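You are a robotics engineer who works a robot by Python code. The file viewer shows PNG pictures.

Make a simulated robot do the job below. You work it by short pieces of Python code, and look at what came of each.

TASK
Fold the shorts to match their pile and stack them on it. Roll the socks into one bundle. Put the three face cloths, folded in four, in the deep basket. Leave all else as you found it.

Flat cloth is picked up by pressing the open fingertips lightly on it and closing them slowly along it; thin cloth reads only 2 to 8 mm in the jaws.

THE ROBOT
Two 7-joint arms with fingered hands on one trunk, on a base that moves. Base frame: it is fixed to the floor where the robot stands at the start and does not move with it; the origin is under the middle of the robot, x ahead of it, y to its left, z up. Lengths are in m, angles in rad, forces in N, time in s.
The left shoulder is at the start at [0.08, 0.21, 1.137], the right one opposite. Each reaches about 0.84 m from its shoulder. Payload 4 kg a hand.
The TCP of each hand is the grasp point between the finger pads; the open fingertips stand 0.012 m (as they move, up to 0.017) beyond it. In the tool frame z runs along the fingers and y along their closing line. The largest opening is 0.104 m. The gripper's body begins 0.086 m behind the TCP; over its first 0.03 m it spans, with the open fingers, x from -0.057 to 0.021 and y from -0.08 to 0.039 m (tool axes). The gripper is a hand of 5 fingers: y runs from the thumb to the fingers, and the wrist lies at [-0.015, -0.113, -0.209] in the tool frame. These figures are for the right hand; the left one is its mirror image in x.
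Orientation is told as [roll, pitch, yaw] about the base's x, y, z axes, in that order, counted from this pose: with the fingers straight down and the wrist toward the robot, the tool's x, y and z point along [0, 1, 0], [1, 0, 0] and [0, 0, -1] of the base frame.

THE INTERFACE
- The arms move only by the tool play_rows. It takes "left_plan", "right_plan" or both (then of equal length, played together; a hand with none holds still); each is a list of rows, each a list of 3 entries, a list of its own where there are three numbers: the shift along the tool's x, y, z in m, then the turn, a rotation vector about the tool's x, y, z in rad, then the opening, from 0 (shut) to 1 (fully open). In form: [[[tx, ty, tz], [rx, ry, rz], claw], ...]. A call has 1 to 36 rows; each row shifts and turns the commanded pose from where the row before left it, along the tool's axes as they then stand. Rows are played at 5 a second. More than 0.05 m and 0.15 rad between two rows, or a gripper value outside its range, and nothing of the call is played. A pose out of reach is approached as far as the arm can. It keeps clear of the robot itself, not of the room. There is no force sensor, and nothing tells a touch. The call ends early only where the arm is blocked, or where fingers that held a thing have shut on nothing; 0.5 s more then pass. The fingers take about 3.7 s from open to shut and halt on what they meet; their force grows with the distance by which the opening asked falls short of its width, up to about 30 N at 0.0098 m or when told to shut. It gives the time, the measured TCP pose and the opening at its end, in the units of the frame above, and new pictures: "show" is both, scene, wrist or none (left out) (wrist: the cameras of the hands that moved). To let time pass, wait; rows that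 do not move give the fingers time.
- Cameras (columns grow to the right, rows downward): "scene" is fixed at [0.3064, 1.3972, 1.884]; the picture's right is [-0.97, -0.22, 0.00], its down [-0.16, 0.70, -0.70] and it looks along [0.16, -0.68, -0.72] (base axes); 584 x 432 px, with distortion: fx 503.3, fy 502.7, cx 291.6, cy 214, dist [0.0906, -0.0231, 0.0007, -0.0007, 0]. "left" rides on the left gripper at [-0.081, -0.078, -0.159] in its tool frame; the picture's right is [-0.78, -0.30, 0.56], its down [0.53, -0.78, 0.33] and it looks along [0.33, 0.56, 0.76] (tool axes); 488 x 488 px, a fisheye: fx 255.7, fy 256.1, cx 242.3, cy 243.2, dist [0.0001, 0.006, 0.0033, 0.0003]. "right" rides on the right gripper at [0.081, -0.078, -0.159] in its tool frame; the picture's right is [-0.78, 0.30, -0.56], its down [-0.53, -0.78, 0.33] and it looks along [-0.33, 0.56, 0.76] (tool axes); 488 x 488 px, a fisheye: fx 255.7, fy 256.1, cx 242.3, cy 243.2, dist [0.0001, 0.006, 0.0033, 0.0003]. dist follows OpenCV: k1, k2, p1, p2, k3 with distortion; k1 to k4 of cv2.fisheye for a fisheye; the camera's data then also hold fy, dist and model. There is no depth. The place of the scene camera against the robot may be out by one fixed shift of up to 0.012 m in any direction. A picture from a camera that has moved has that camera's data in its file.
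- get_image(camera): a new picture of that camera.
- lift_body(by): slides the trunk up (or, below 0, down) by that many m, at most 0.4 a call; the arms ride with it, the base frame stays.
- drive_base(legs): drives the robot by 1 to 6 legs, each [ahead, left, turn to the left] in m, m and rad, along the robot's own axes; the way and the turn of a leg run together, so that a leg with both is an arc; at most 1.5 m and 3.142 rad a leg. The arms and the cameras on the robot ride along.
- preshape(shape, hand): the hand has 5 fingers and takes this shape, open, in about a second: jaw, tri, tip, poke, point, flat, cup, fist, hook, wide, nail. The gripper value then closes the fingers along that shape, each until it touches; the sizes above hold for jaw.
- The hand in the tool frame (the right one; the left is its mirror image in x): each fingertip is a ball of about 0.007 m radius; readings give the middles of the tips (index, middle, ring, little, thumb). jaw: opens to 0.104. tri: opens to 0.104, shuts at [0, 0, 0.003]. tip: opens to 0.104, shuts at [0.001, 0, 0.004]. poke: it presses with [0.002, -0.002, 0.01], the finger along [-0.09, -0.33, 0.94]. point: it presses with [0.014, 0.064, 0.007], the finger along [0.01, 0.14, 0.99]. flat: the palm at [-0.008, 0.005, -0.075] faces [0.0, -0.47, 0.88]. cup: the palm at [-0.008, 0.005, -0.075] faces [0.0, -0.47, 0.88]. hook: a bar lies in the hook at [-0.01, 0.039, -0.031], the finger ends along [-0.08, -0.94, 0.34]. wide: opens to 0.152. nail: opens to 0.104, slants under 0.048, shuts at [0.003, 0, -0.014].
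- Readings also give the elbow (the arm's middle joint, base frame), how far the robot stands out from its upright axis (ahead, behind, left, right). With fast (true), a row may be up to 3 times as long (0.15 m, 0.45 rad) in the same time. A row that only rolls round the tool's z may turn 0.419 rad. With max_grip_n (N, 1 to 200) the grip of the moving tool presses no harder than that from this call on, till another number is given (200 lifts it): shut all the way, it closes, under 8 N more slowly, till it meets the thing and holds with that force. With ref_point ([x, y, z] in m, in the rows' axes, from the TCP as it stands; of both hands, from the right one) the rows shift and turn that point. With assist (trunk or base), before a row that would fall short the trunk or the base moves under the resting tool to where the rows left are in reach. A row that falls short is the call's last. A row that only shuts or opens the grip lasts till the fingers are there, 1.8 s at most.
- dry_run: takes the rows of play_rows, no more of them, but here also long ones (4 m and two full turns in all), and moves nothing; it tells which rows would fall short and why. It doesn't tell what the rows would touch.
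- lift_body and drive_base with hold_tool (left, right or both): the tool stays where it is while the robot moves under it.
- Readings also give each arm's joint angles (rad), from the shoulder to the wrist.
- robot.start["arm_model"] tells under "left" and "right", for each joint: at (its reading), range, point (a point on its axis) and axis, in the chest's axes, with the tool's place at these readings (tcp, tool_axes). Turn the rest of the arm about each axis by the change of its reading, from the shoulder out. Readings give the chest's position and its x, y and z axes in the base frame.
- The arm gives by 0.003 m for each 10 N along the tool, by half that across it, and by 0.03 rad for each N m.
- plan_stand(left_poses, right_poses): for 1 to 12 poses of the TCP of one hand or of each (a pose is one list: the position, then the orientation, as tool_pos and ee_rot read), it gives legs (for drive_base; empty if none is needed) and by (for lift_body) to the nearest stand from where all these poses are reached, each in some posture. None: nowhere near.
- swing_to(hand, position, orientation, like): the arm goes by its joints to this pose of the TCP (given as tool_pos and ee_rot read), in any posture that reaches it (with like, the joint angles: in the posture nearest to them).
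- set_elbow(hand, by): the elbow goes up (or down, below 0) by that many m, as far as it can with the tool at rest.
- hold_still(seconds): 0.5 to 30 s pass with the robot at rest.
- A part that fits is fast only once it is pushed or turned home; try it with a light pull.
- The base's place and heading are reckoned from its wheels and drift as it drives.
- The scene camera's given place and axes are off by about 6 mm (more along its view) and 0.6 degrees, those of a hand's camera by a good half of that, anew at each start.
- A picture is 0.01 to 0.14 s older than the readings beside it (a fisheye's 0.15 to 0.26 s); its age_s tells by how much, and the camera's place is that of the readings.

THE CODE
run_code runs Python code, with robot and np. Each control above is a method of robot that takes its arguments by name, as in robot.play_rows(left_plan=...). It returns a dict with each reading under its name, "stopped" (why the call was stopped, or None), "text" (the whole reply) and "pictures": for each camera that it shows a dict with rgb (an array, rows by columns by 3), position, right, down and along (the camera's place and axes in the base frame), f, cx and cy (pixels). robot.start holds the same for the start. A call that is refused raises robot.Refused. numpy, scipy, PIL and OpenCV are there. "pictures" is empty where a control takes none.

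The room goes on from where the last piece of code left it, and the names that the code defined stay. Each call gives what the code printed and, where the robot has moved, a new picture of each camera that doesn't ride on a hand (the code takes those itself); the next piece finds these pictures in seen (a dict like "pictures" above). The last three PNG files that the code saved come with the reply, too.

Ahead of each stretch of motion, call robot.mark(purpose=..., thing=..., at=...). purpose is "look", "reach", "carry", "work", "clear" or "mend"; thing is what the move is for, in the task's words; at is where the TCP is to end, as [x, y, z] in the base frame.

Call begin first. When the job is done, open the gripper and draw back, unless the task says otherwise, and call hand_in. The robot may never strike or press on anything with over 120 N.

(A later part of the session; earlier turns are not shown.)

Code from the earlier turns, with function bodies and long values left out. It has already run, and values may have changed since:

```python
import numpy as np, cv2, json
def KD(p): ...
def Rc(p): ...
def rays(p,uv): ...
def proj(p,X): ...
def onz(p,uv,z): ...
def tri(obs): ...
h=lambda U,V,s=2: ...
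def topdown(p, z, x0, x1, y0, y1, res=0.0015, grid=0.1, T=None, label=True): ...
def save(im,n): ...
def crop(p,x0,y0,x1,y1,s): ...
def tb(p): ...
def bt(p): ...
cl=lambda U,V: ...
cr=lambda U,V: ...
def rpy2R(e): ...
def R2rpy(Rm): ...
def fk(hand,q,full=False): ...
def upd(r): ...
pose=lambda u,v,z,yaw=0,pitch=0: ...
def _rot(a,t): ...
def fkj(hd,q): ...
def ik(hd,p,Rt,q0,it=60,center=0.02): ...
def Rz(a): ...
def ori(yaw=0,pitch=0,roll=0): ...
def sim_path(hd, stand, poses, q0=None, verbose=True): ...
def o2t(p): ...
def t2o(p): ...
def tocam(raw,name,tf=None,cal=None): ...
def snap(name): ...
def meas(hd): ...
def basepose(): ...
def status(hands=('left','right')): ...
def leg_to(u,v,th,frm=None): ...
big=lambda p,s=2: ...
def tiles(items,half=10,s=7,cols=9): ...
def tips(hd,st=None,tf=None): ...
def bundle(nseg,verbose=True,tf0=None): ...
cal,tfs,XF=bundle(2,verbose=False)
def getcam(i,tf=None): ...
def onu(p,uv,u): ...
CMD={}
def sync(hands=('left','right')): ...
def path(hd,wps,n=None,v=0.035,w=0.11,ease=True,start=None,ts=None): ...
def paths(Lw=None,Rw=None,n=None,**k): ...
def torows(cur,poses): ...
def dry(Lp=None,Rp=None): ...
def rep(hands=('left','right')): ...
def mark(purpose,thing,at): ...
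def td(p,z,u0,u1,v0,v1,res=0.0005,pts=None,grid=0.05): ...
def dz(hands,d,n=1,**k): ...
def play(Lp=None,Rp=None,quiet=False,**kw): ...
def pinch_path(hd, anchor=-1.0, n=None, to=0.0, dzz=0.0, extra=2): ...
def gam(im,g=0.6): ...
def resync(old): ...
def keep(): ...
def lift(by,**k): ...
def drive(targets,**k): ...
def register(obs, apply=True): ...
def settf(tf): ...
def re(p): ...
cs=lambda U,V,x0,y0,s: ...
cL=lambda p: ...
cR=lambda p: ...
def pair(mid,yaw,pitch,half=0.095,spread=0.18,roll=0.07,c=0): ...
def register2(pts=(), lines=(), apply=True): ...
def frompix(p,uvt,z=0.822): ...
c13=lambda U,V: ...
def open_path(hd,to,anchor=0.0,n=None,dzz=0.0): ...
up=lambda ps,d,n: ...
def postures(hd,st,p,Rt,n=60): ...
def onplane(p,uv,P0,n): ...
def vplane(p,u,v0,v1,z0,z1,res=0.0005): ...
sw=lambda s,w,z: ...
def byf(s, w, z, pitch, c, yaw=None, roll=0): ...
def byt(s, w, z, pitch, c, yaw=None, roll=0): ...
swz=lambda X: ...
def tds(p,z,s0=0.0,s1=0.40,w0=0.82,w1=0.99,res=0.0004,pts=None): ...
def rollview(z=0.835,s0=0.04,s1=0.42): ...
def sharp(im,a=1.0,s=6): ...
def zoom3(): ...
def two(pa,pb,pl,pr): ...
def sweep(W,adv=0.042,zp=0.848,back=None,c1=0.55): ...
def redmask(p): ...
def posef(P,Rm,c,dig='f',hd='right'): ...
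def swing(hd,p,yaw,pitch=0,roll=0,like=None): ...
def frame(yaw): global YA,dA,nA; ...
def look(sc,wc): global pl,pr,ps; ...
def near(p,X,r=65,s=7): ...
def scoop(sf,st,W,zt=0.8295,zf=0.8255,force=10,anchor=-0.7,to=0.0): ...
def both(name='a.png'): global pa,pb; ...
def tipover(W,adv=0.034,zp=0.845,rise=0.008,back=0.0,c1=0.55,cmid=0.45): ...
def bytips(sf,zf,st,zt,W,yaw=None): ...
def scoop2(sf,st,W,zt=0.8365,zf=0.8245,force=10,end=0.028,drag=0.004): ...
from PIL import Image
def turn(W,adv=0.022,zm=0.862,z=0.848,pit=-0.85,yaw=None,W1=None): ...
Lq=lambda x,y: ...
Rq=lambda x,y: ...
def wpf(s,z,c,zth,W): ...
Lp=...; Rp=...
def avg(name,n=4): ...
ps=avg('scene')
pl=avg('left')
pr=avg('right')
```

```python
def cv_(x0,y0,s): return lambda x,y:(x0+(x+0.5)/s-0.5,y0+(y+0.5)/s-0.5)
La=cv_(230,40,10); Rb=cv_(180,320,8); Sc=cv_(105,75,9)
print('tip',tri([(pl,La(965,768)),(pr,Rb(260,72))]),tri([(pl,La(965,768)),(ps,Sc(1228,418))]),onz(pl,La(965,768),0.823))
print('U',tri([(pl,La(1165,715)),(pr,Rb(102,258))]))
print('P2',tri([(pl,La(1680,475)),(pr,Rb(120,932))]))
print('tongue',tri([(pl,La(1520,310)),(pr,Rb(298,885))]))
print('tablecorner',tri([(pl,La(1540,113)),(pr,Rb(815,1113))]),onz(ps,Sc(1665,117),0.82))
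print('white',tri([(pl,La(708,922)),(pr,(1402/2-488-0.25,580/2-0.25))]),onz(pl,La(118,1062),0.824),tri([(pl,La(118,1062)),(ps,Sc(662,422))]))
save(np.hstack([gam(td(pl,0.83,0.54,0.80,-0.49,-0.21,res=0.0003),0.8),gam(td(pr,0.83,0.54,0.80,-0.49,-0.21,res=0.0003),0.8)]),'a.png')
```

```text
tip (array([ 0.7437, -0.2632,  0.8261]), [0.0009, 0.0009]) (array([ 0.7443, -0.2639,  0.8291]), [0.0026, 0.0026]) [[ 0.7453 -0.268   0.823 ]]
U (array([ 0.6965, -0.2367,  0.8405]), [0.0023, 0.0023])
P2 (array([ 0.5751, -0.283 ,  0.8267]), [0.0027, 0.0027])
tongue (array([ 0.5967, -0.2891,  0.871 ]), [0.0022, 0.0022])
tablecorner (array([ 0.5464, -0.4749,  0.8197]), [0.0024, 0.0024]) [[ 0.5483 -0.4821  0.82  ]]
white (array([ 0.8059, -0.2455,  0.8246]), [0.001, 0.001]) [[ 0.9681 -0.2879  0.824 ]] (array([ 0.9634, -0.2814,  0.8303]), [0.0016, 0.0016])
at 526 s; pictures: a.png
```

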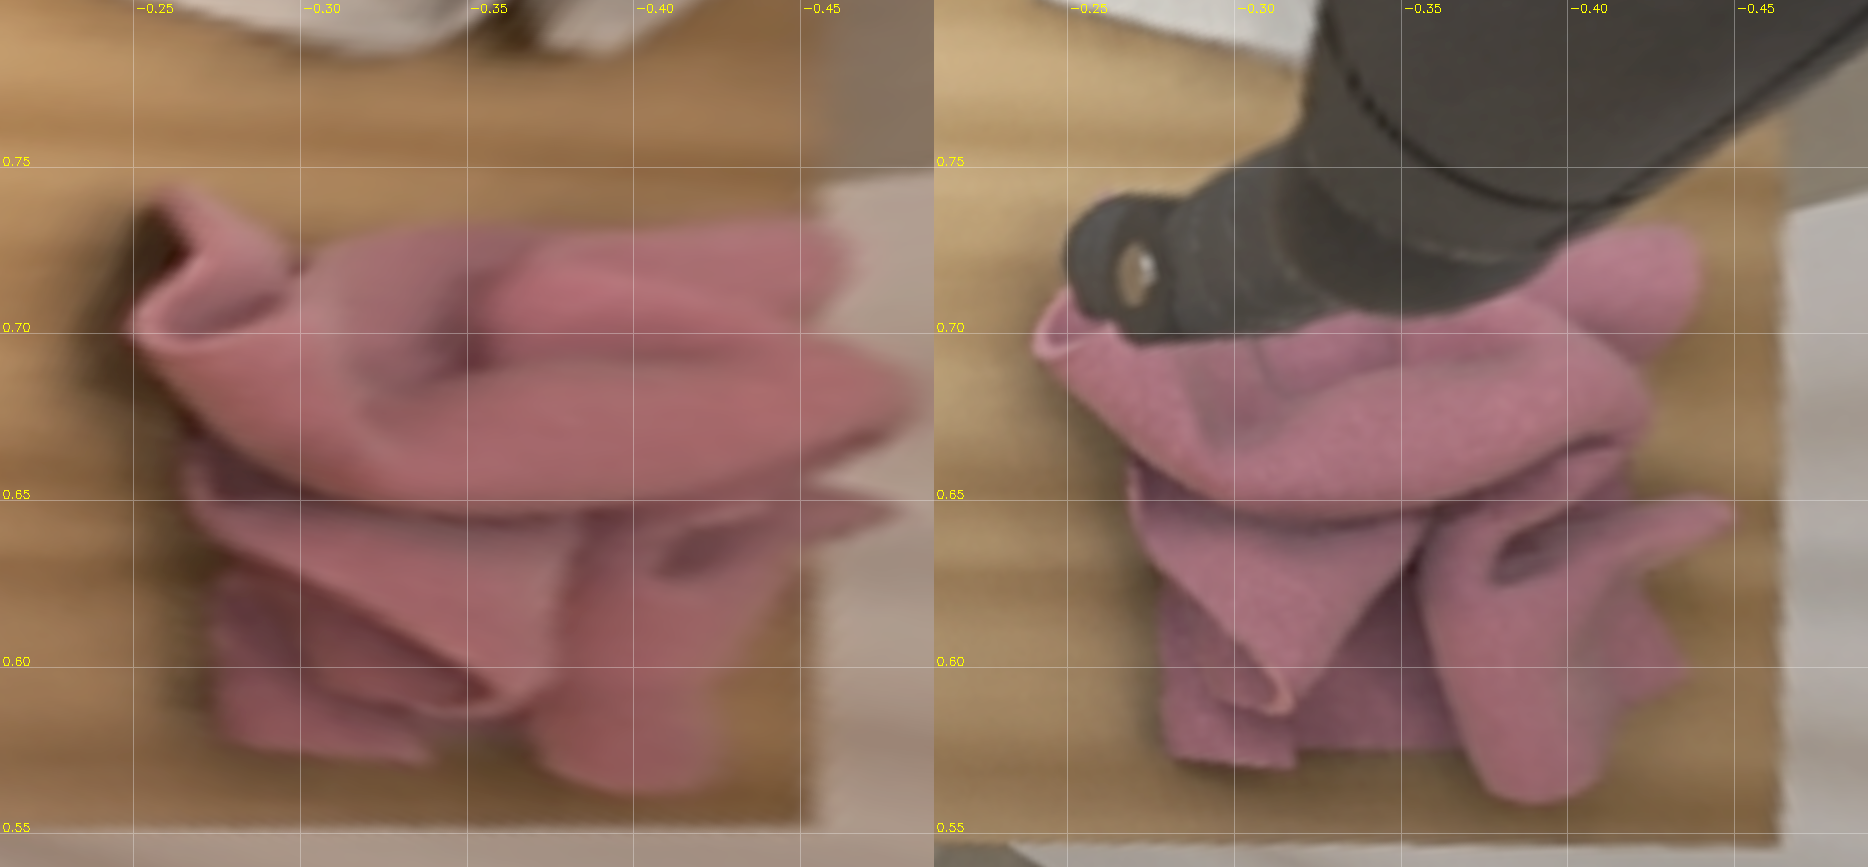

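```python
mark('reach','pink face cloth',(0.74,-0.262,0.832))
Rp=path('right',[((0.737,-0.262,0.895),ori(0.0,0.0),0.45)],n=8)
if dry(None,Rp): play(None,Rp)
pr2=avg('right',2); pl2=avg('left',2)
save(np.hstack([near(pr2,(0.725,-0.265,0.84),60,8),cv2.resize(near(pl2,(0.725,-0.265,0.85),30,16),(960,960))]),'a.png')
print(proj(pr2,[(0.725,-0.265,0.84)]),proj(pl2,[(0.725,-0.265,0.85)]))
```

```text
DRY: every row is in reach
r t=528.0 p [ 0.7365 -0.2609  0.8941] d(mm) [-0.5  1.1 -0.9] dR [ 0.004 -0.004  0.005] gap 0.0475 tipz [0.8828 0.8832 0.8869 0.8991 0.8834] elb [ 0.33 -0.36  1.15]
[[201.7114 313.7354]] [[330.1108 104.2591]]
at 528 s; pictures: scene, a.png
```

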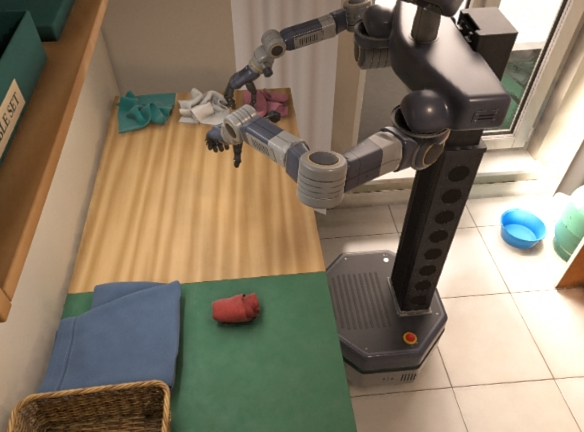

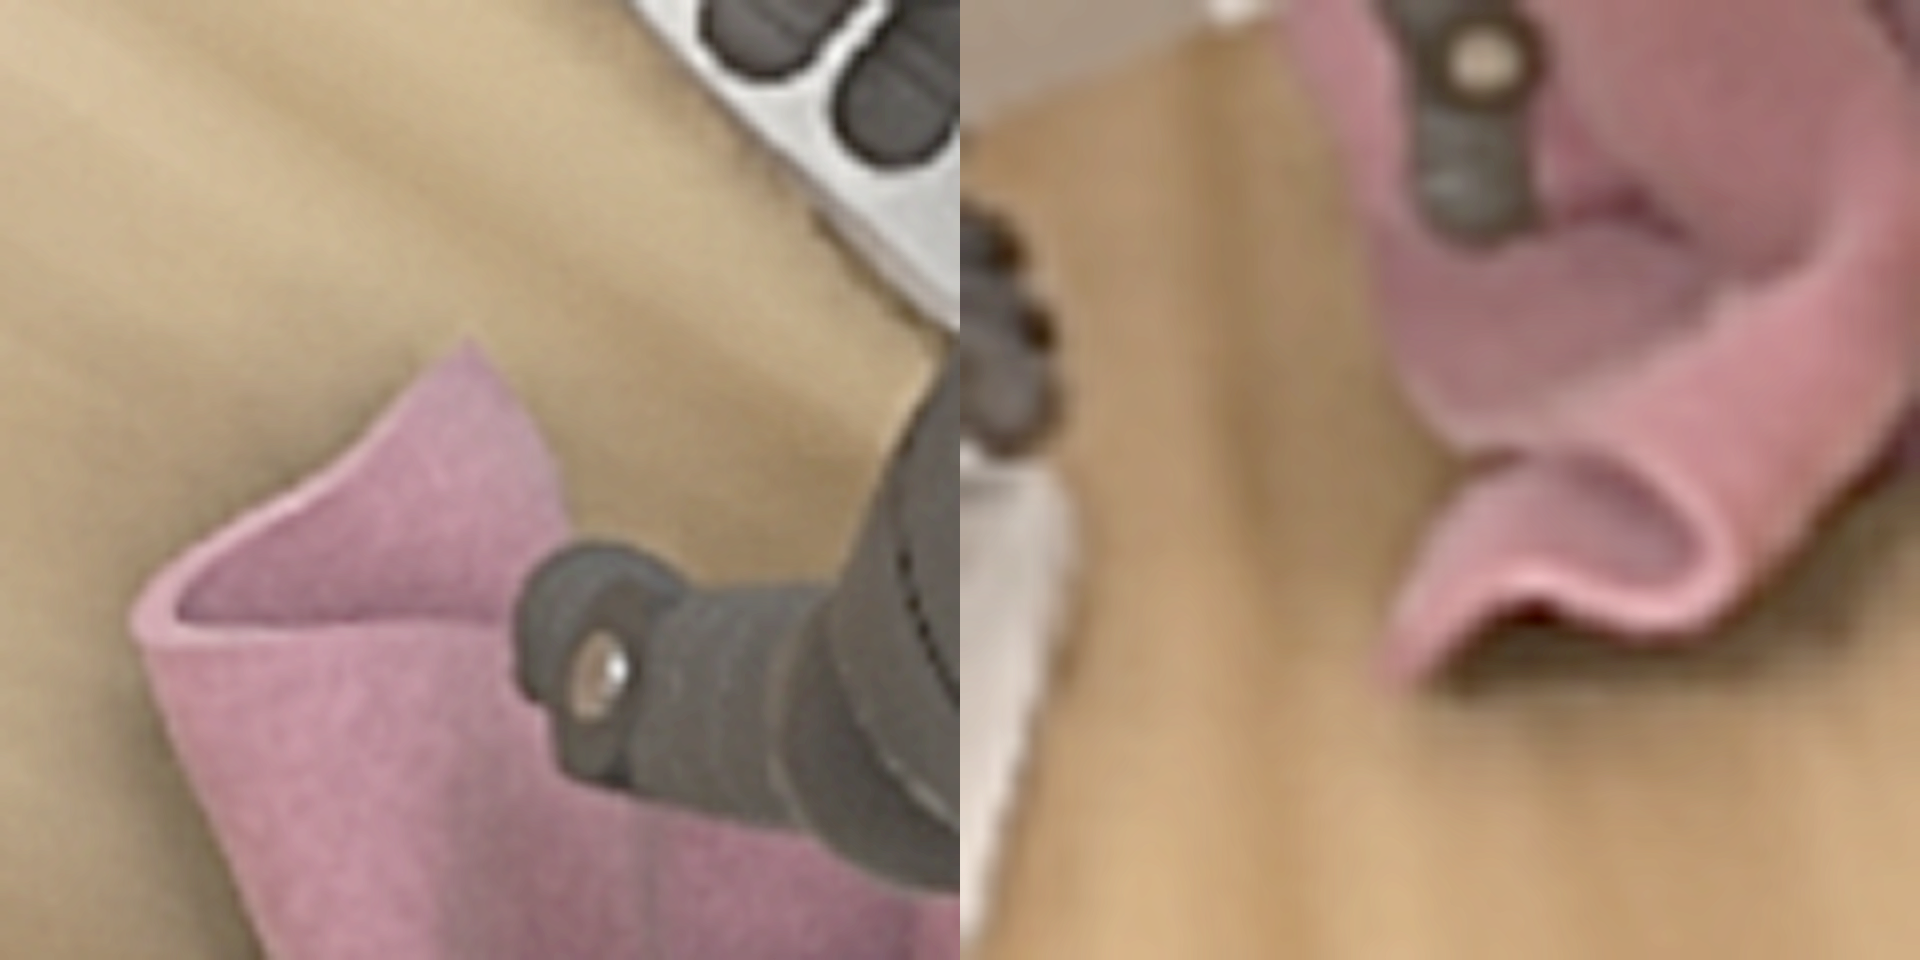

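```python
def nearq(p,X,r,s,xoff=0,yoff=0):
    uv=np.array(proj(p,np.array(X,float)[None]))[0].astype(int); H_,W_=p['rgb'].shape[:2]; x0=int(np.clip(uv[0]-r,0,W_-2*r)); y0=int(np.clip(uv[1]-r,0,H_-2*r))
    return lambda x,y:(x0+(x-xoff+0.5)/s-0.5,y0+(y-yoff+0.5)/s-0.5)
A=nearq(pr2,(0.725,-0.265,0.84),60,8); B=nearq(pl2,(0.725,-0.265,0.85),30,16,960)
for a,b in [((470,342),(1395,690)),((345,455),(1525,580)),((135,620),(1720,585)),((400,622),(1590,445)),((560,470),(1440,510))]:
    print(tri([(pr2,A(*a)),(pl2,B(*b))]))
```

```text
(array([ 0.7437, -0.2602,  0.8274]), [0.0006, 0.0006])
(array([ 0.7189, -0.246 ,  0.8461]), [0.0002, 0.0002])
(array([ 0.6942, -0.2331,  0.8445]), [0.0017, 0.0017])
(array([ 0.7041, -0.2557,  0.8551]), [0.001, 0.001])
(array([ 0.7286, -0.2699,  0.8451]), [0.0008, 0.0008])
at 528 s; pictures: none, as the robot has not moved
```

```python
Rm=ori(0.0,0.0); g=posef((0.7165,-0.255,0.827),Rm,0.39,'t','right'); print(g[0])
Rp=path('right',[((g[0][0]+0.002,g[0][1],0.862),Rm,0.39),g],n=7)
play(None,Rp); print(tips('right'))
play(None,pinch_path('right',anchor=-0.6),max_grip_n=12)
pr2=snap('right'); pl2=snap('left'); X=meas('right')[0]
save(np.hstack([near(pr2,X,60,8),cv2.resize(near(pl2,X,30,16),(960,960))]),'a.png')
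```

```text
[ 0.7448 -0.255   0.83  ]
r t=529.7 p [ 0.7445 -0.253   0.8333] d(mm) [-0.3  2.   3.3] dR [ 0.004 -0.004  0.005] gap 0.0409 tipz [0.8232 0.8222 0.826  0.8388 0.8235] elb [ 0.35 -0.35  1.11]
[[ 0.7711 -0.2471  0.8302]
 [ 0.773  -0.2642  0.8292]
 [ 0.773  -0.2792  0.833 ]
 [ 0.7748 -0.2956  0.8458]
 [ 0.7175 -0.2548  0.8305]]
r t=532.7 p [ 0.734  -0.2532  0.8328] d(mm) [-0.2  1.8  2.8] dR [ 0.004 -0.004  0.003] gap 0.0 tipz [0.8229 0.8219 0.8242 0.8368 0.8234] elb [ 0.34 -0.35  1.11]
at 533 s; pictures: scene, a.png
```

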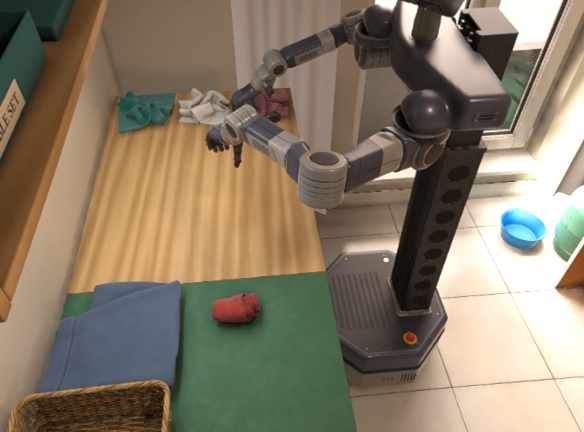

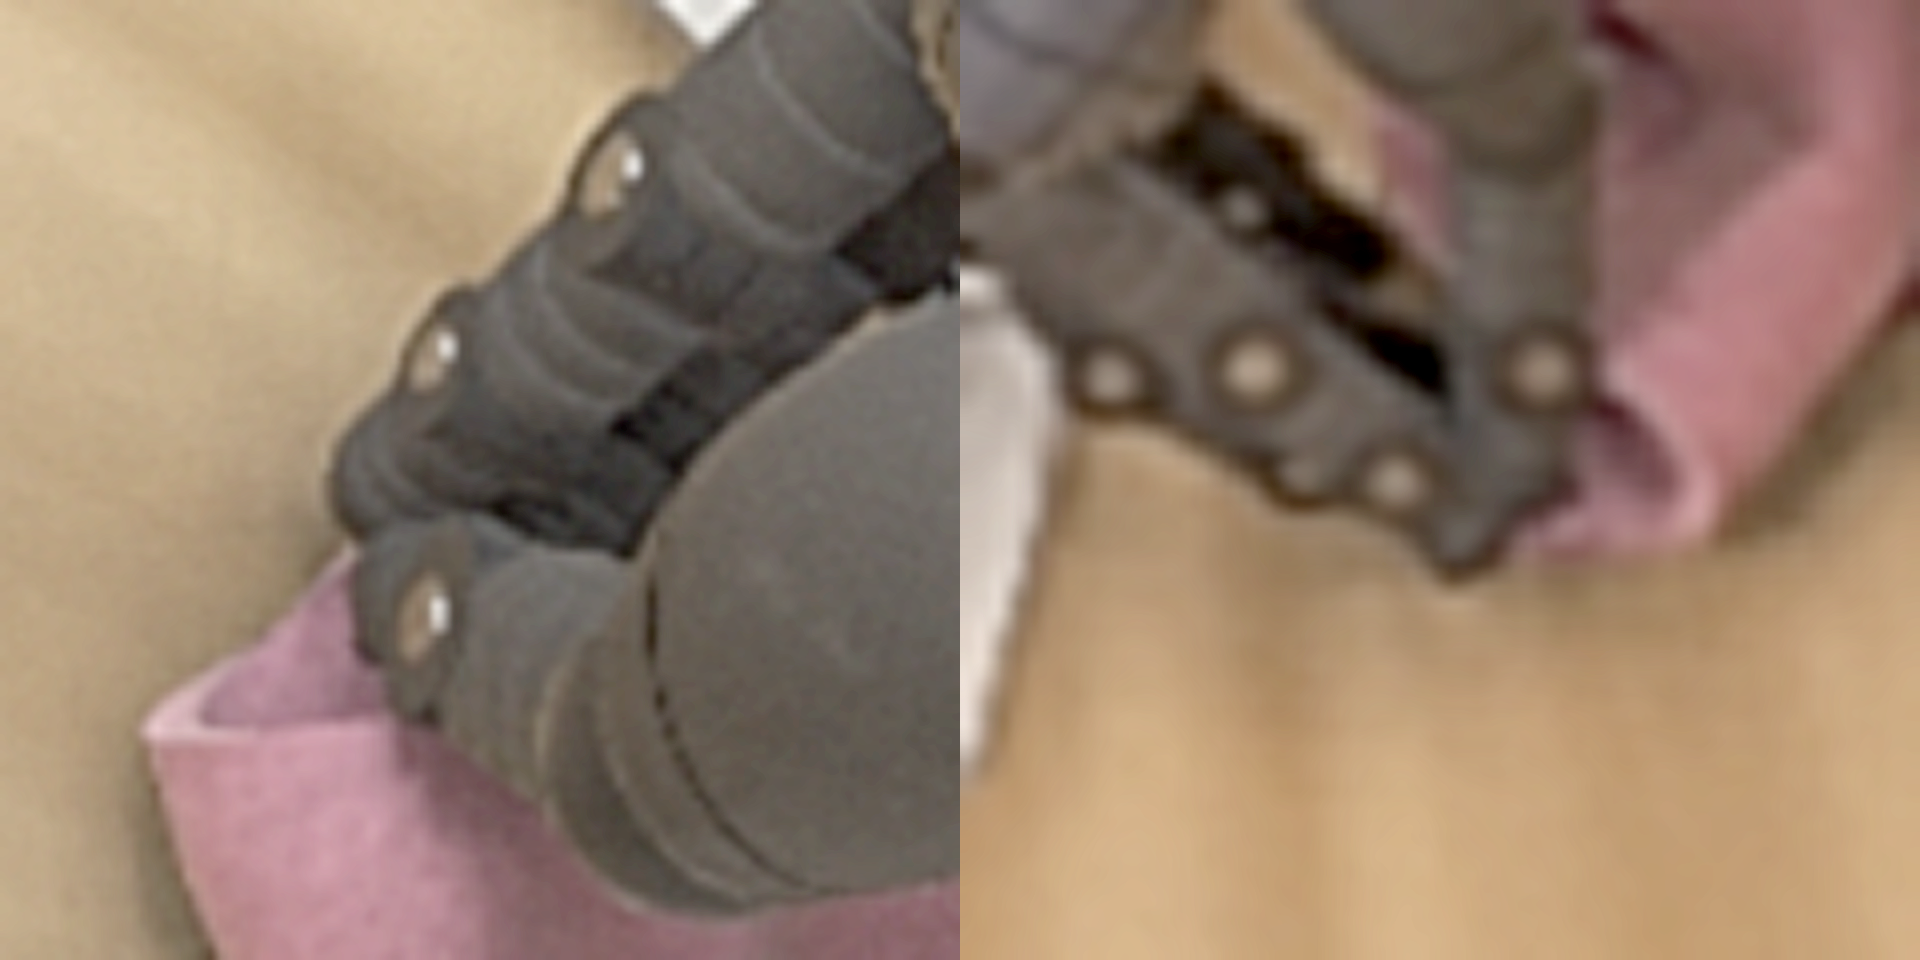

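```python
A=nearq(pr2,X,60,8); B=nearq(pl2,X,30,16,960)
print(tri([(pr2,A(145,730)),(pl2,B(1715,510))]), onz(pr2,A(352,548),0.822), onz(pr2,A(270,630),0.824),tri([(pr2,A(270,630)),(pl2,B(1560,552))]))
print(tips('right'))
save(np.hstack([gam(td(pr2,0.823,0.64,0.80,-0.33,-0.19,res=0.0002,pts=tips('right')),0.8),gam(td(pl2,0.823,0.64,0.80,-0.33,-0.19,res=0.0002),0.8)]),'a.png')
```

```text
(array([ 0.7003, -0.2325,  0.8307]), [0.0013, 0.0013]) [[ 0.7265 -0.2473  0.822 ]] [[ 0.7146 -0.2419  0.824 ]] (array([ 0.7195, -0.2439,  0.8223]), [0.0042, 0.0042])
[[ 0.7335 -0.2476  0.8299]
 [ 0.7358 -0.2635  0.8289]
 [ 0.7334 -0.2793  0.8312]
 [ 0.7363 -0.2952  0.8438]
 [ 0.7258 -0.2533  0.8304]]
at 533 s; pictures: a.png
```

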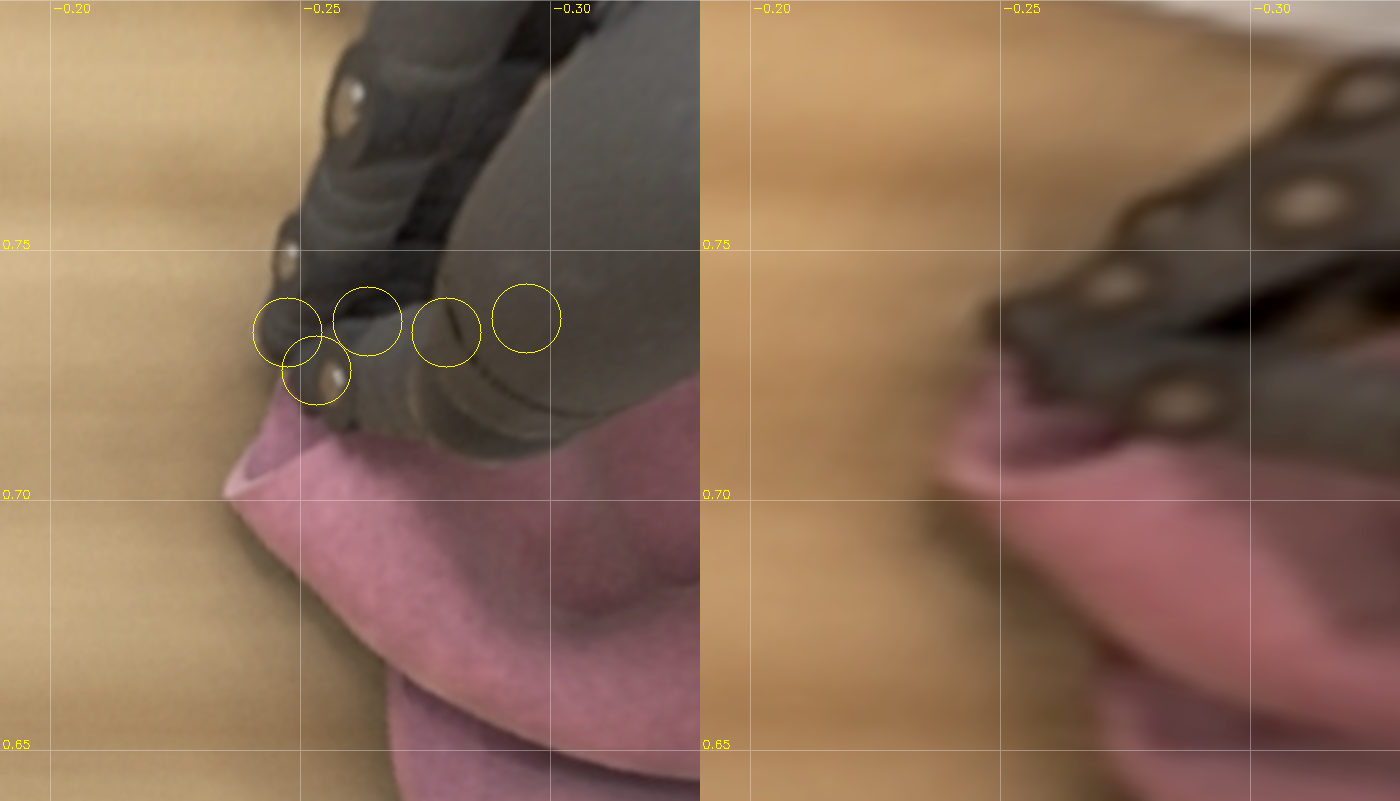

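```python
p0=CMD['right'][0]
play(None,path('right',[(p0+[0,0.003,0.04],None,0)],n=5))
pr2=snap('right'); pl2=snap('left'); X=np.array([0.725,-0.26,0.845])
save(np.hstack([near(pr2,X,60,8),cv2.resize(near(pl2,X,30,16),(960,960))]),'a.png')
```

```text
r t=534.2 p [ 0.7335 -0.2504  0.8698] d(mm) [-0.7  1.6 -0.2] dR [ 0.004 -0.004  0.003] gap 0.0 tipz [0.8582 0.8601 0.8617 0.8748 0.8618] elb [ 0.34 -0.36  1.13]
at 534 s; pictures: scene, a.png
```

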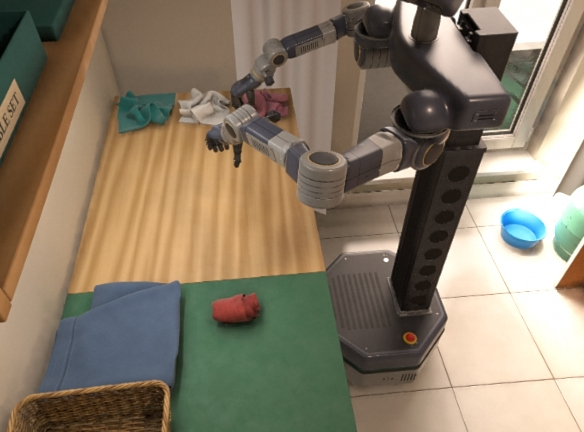

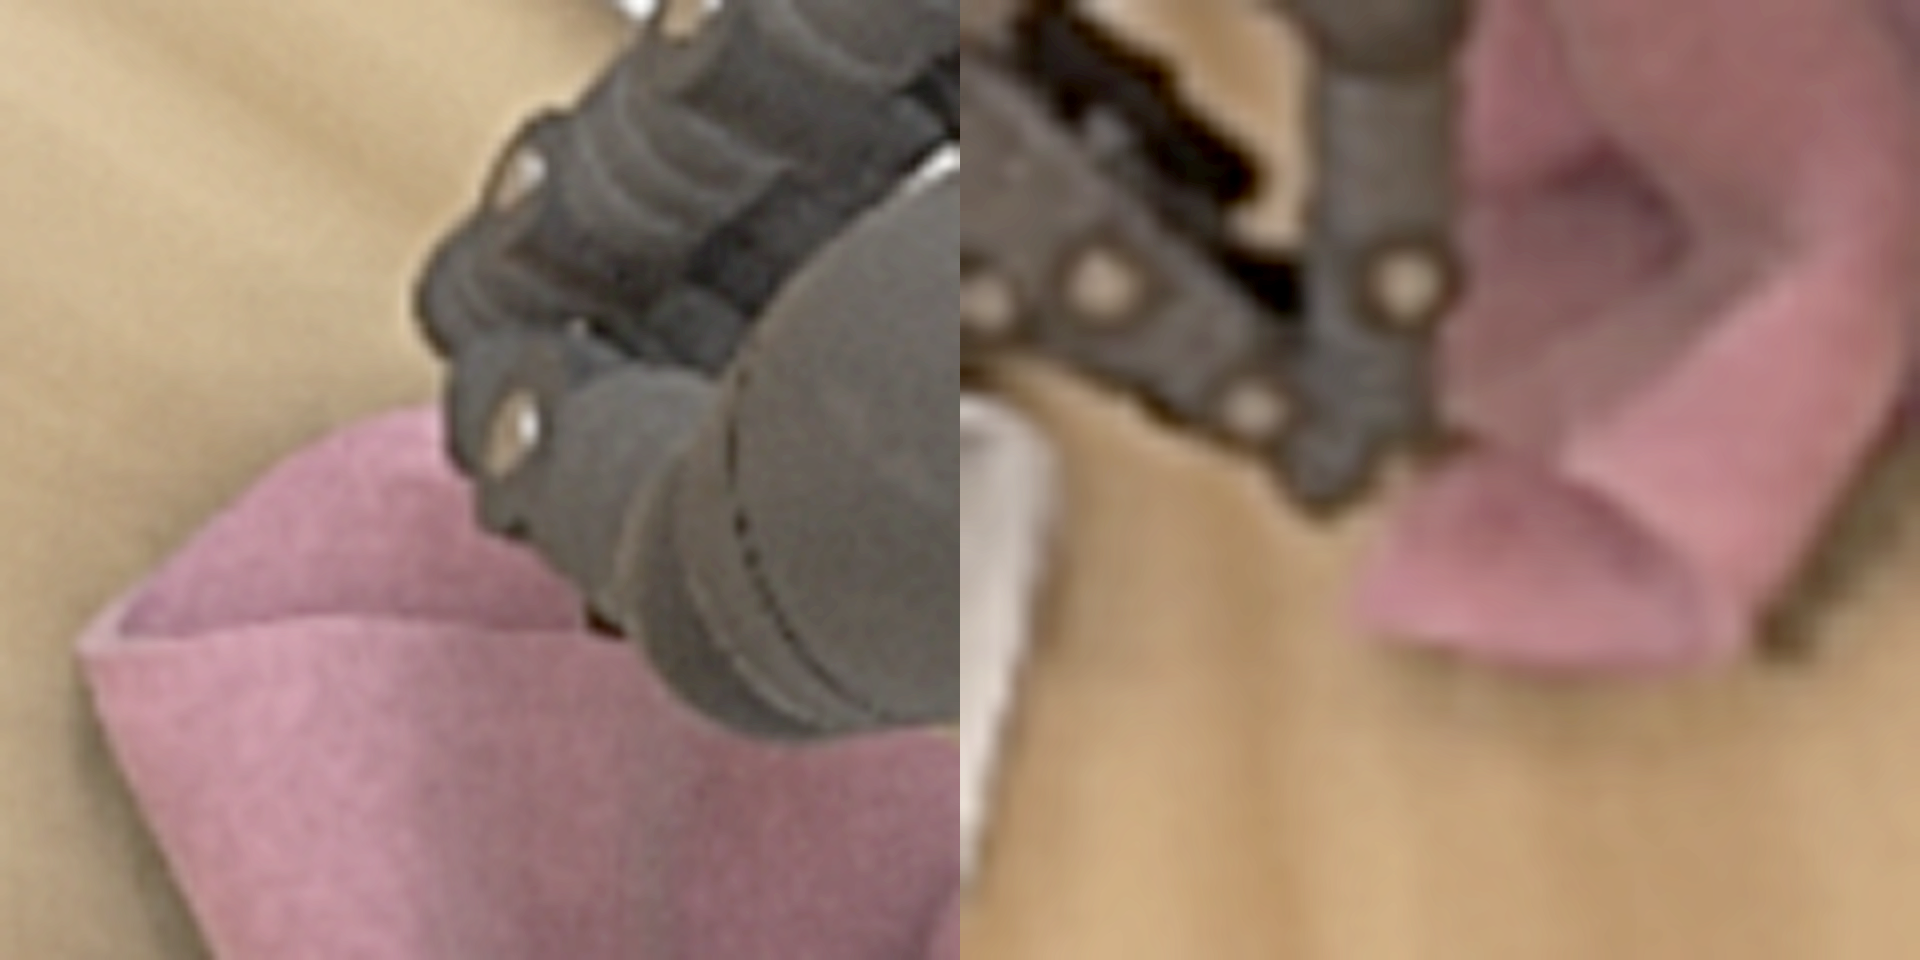

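```python
mark('mend','pink face cloth',(0.733,-0.256,0.832))
Rp=path('right',[((0.733,-0.256,0.878),ori(0,0),0.52)],n=9,ease=False)
play(None,Rp)
pr2=avg('right',2); pl2=avg('left',2); X=np.array([0.725,-0.26,0.84])
save(np.hstack([near(pr2,X,60,8),cv2.resize(near(pl2,X,30,16),(960,960))]),'a.png')
save(np.hstack([gam(td(pr2,0.83,0.64,0.80,-0.33,-0.19,res=0.0002,pts=tips('right')),0.8),gam(td(pl2,0.83,0.64,0.80,-0.33,-0.19,res=0.0002),0.8)]),'b.png')
```

```text
r t=538.3 p [ 0.7331 -0.2546  0.8777] d(mm) [ 0.1  1.4 -0.3] dR [ 0.003 -0.003  0.005] gap 0.0518 tipz [0.8671 0.8664 0.8704 0.8828 0.8669] elb [ 0.33 -0.36  1.14]
at 538 s; pictures: scene, a.png, b.png
```

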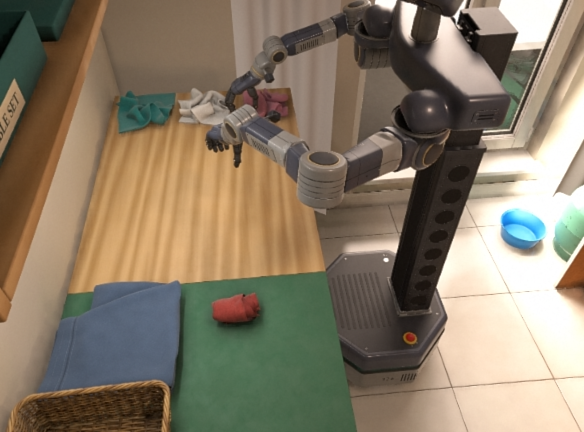

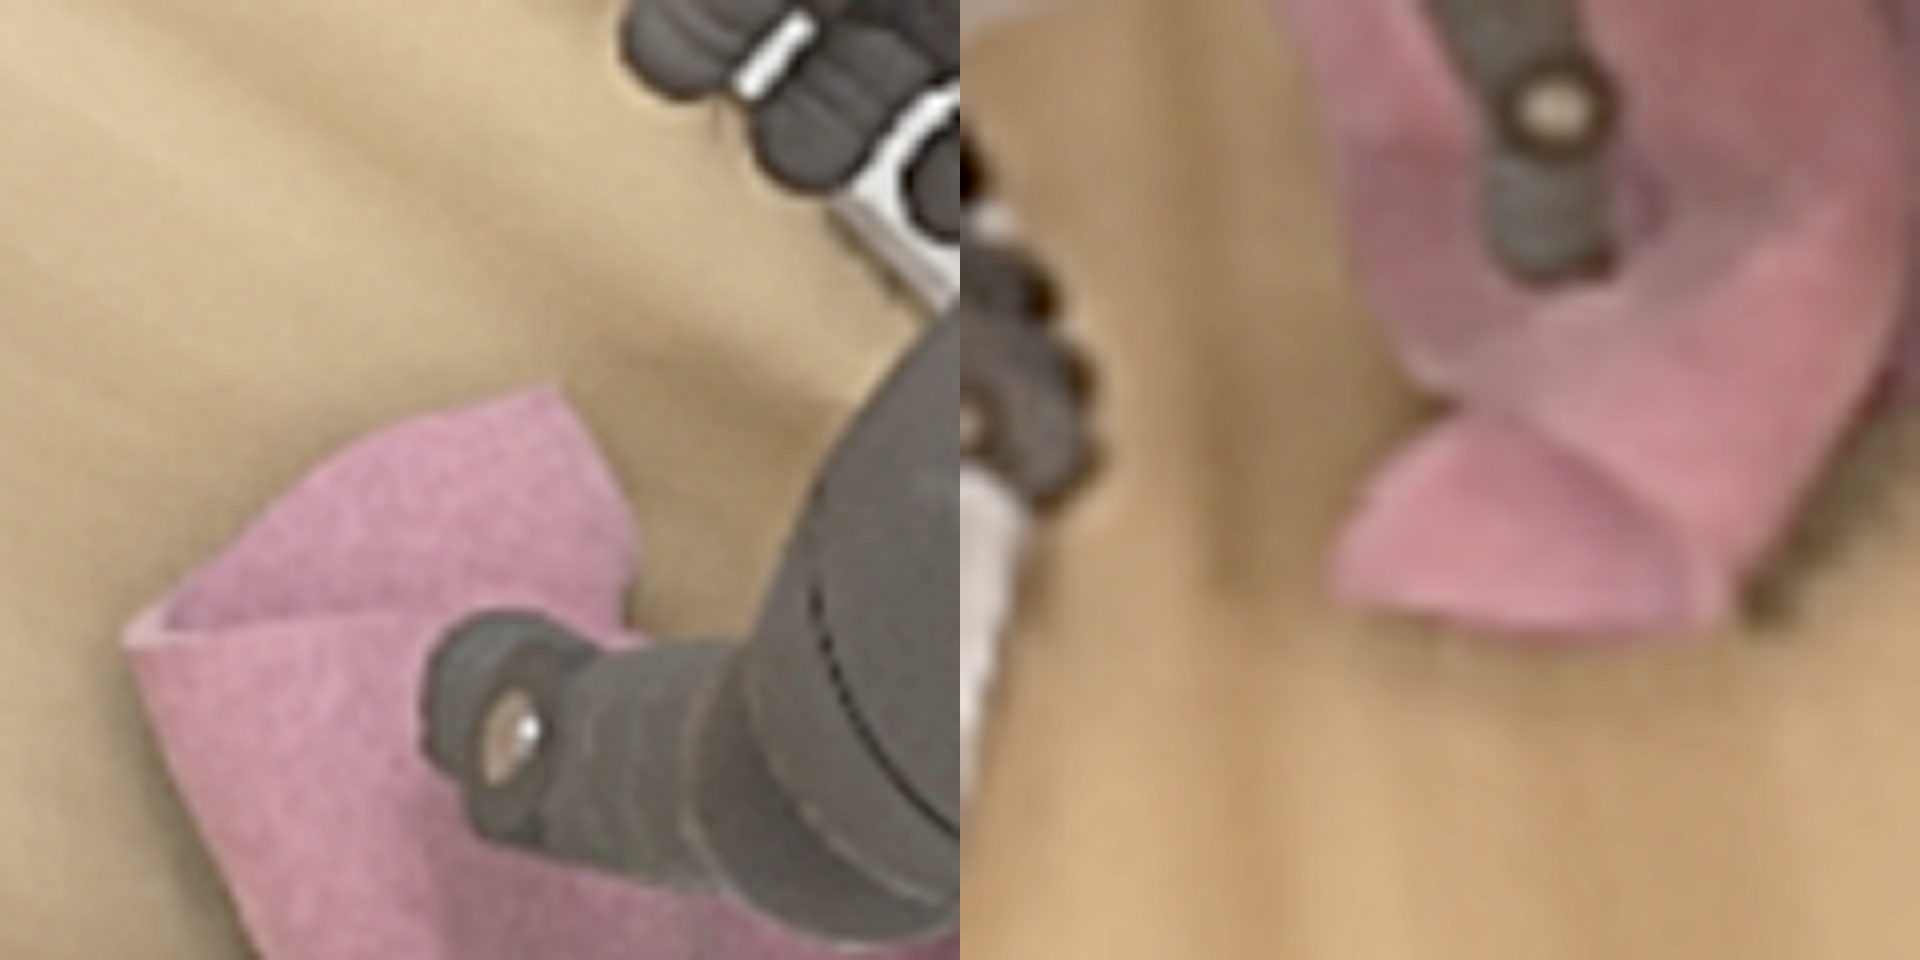

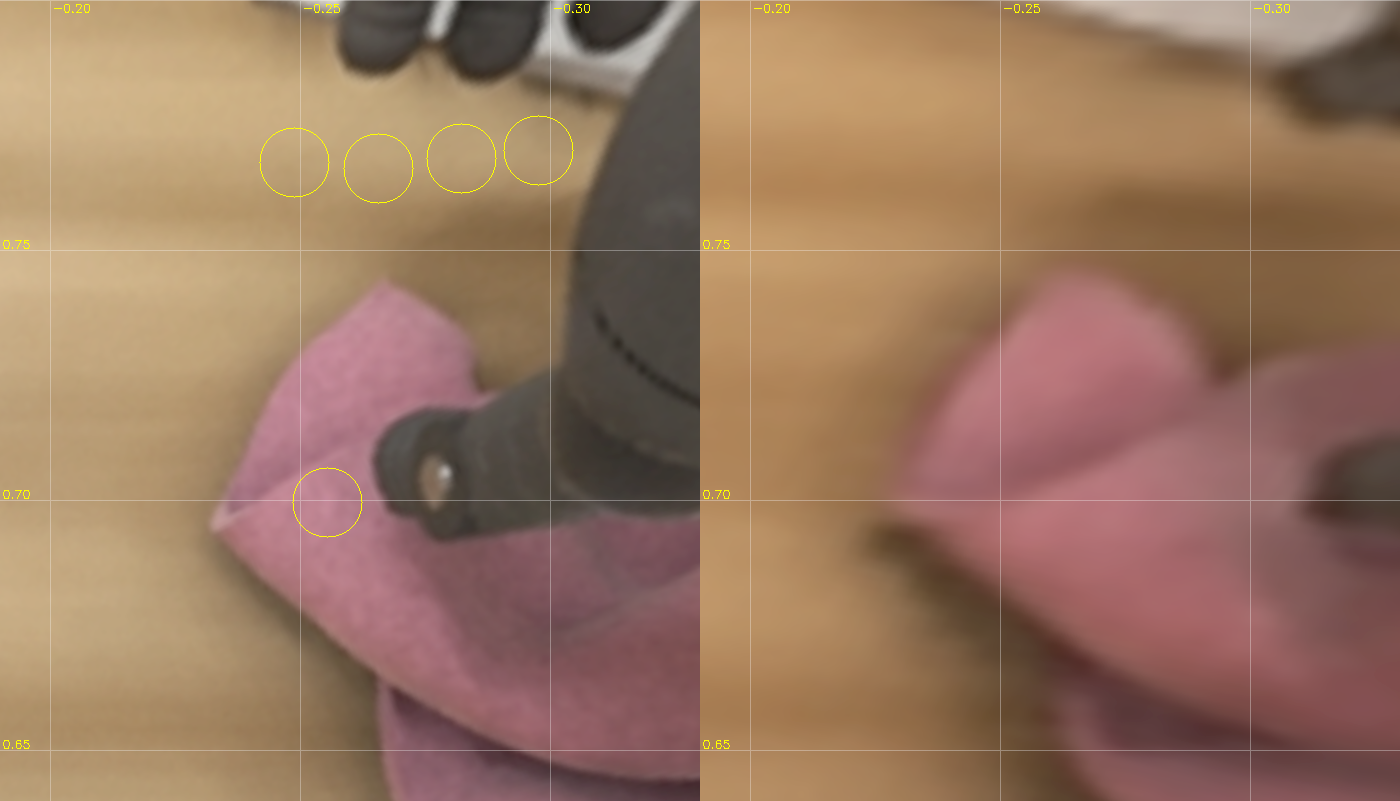

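```python
Rm=ori(0.0,0.09); g=posef((0.767,-0.252,0.8255),Rm,0.50,'f','right'); print(g[0])
play(None,path('right',[g],n=5)); print(tips('right'))
pr2=snap('right'); pl2=snap('left'); X=np.array([0.73,-0.26,0.835])
save(np.hstack([near(pr2,X,60,8),cv2.resize(near(pl2,X,30,16),(960,960))]),'a.png')
```

```text
[ 0.7345 -0.258   0.8324]
r t=539.7 p [ 0.7348 -0.256   0.8347] d(mm) [0.3 2.  2.3] dR [ 0.004 -0.006  0.003] gap 0.0528 tipz [0.8206 0.8205 0.825  0.8364 0.8274] elb [ 0.36 -0.36  1.12]
[[ 0.7677 -0.2498  0.8276]
 [ 0.7673 -0.2671  0.8275]
 [ 0.7686 -0.2843  0.832 ]
 [ 0.7712 -0.2985  0.8434]
 [ 0.6999 -0.2565  0.8344]]
at 540 s; pictures: scene, a.png
```

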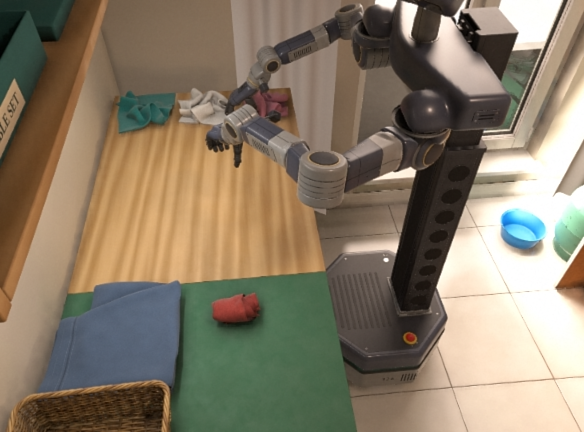

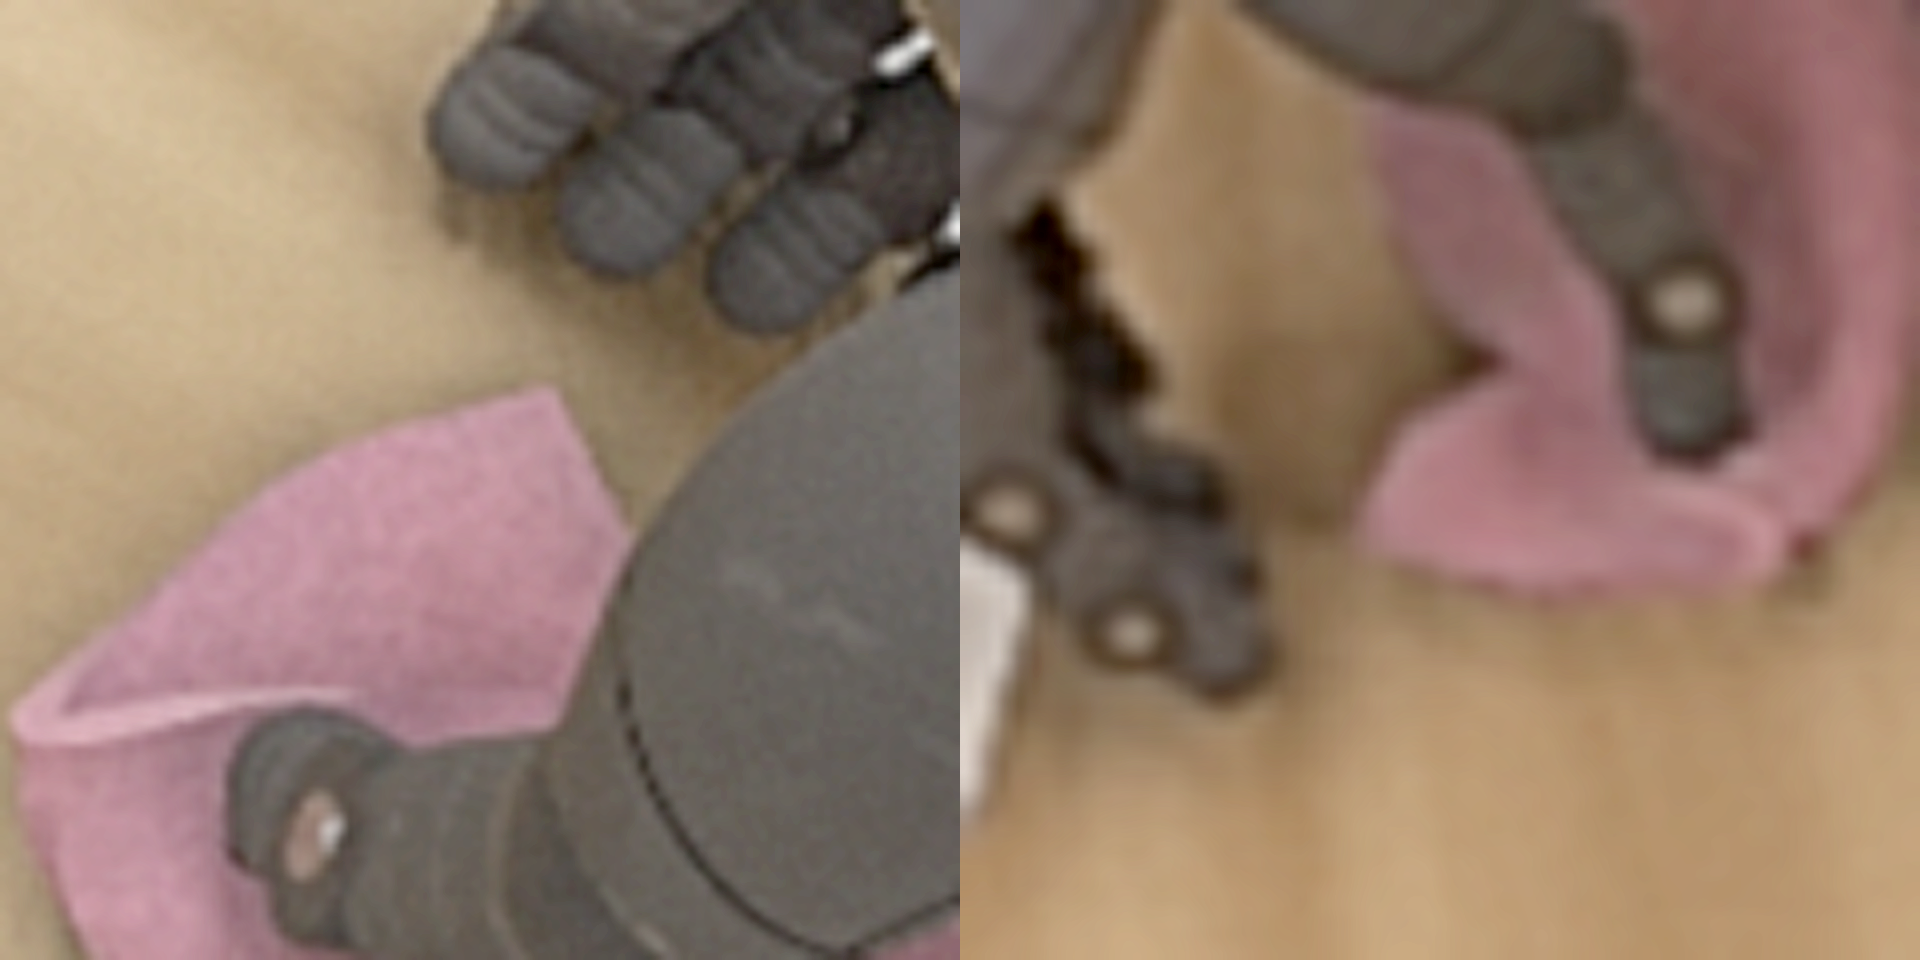

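```python
Rm=ori(0.0,0.14); g=posef((0.765,-0.252,0.826),Rm,0.31,'f','right'); g1=posef((0.766,-0.252,0.850),Rm,0.48,'f','right'); g2=posef((0.765,-0.252,0.850),Rm,0.31,'f','right')
play(None,path('right',[g1,g2,g],n=11,ts=[0.3,0.65,1],ease=False)); print(tips('right'))
pr2=snap('right'); pl2=snap('left'); X=np.array([0.73,-0.26,0.835])
save(np.hstack([near(pr2,X,60,8),cv2.resize(near(pl2,X,30,16),(960,960))]),'a.png')
```

```text
r t=542.1 p [ 0.7431 -0.2557  0.8348] d(mm) [0.4 2.3 1.6] dR [ 0.005 -0.007  0.003] gap 0.031 tipz [0.8211 0.8207 0.824  0.8361 0.8283] elb [ 0.38 -0.36  1.13]
[[ 0.764  -0.2496  0.8281]
 [ 0.766  -0.2665  0.8277]
 [ 0.7669 -0.2829  0.831 ]
 [ 0.7707 -0.2985  0.8431]
 [ 0.7183 -0.2554  0.8353]]
at 542 s; pictures: scene, a.png
```

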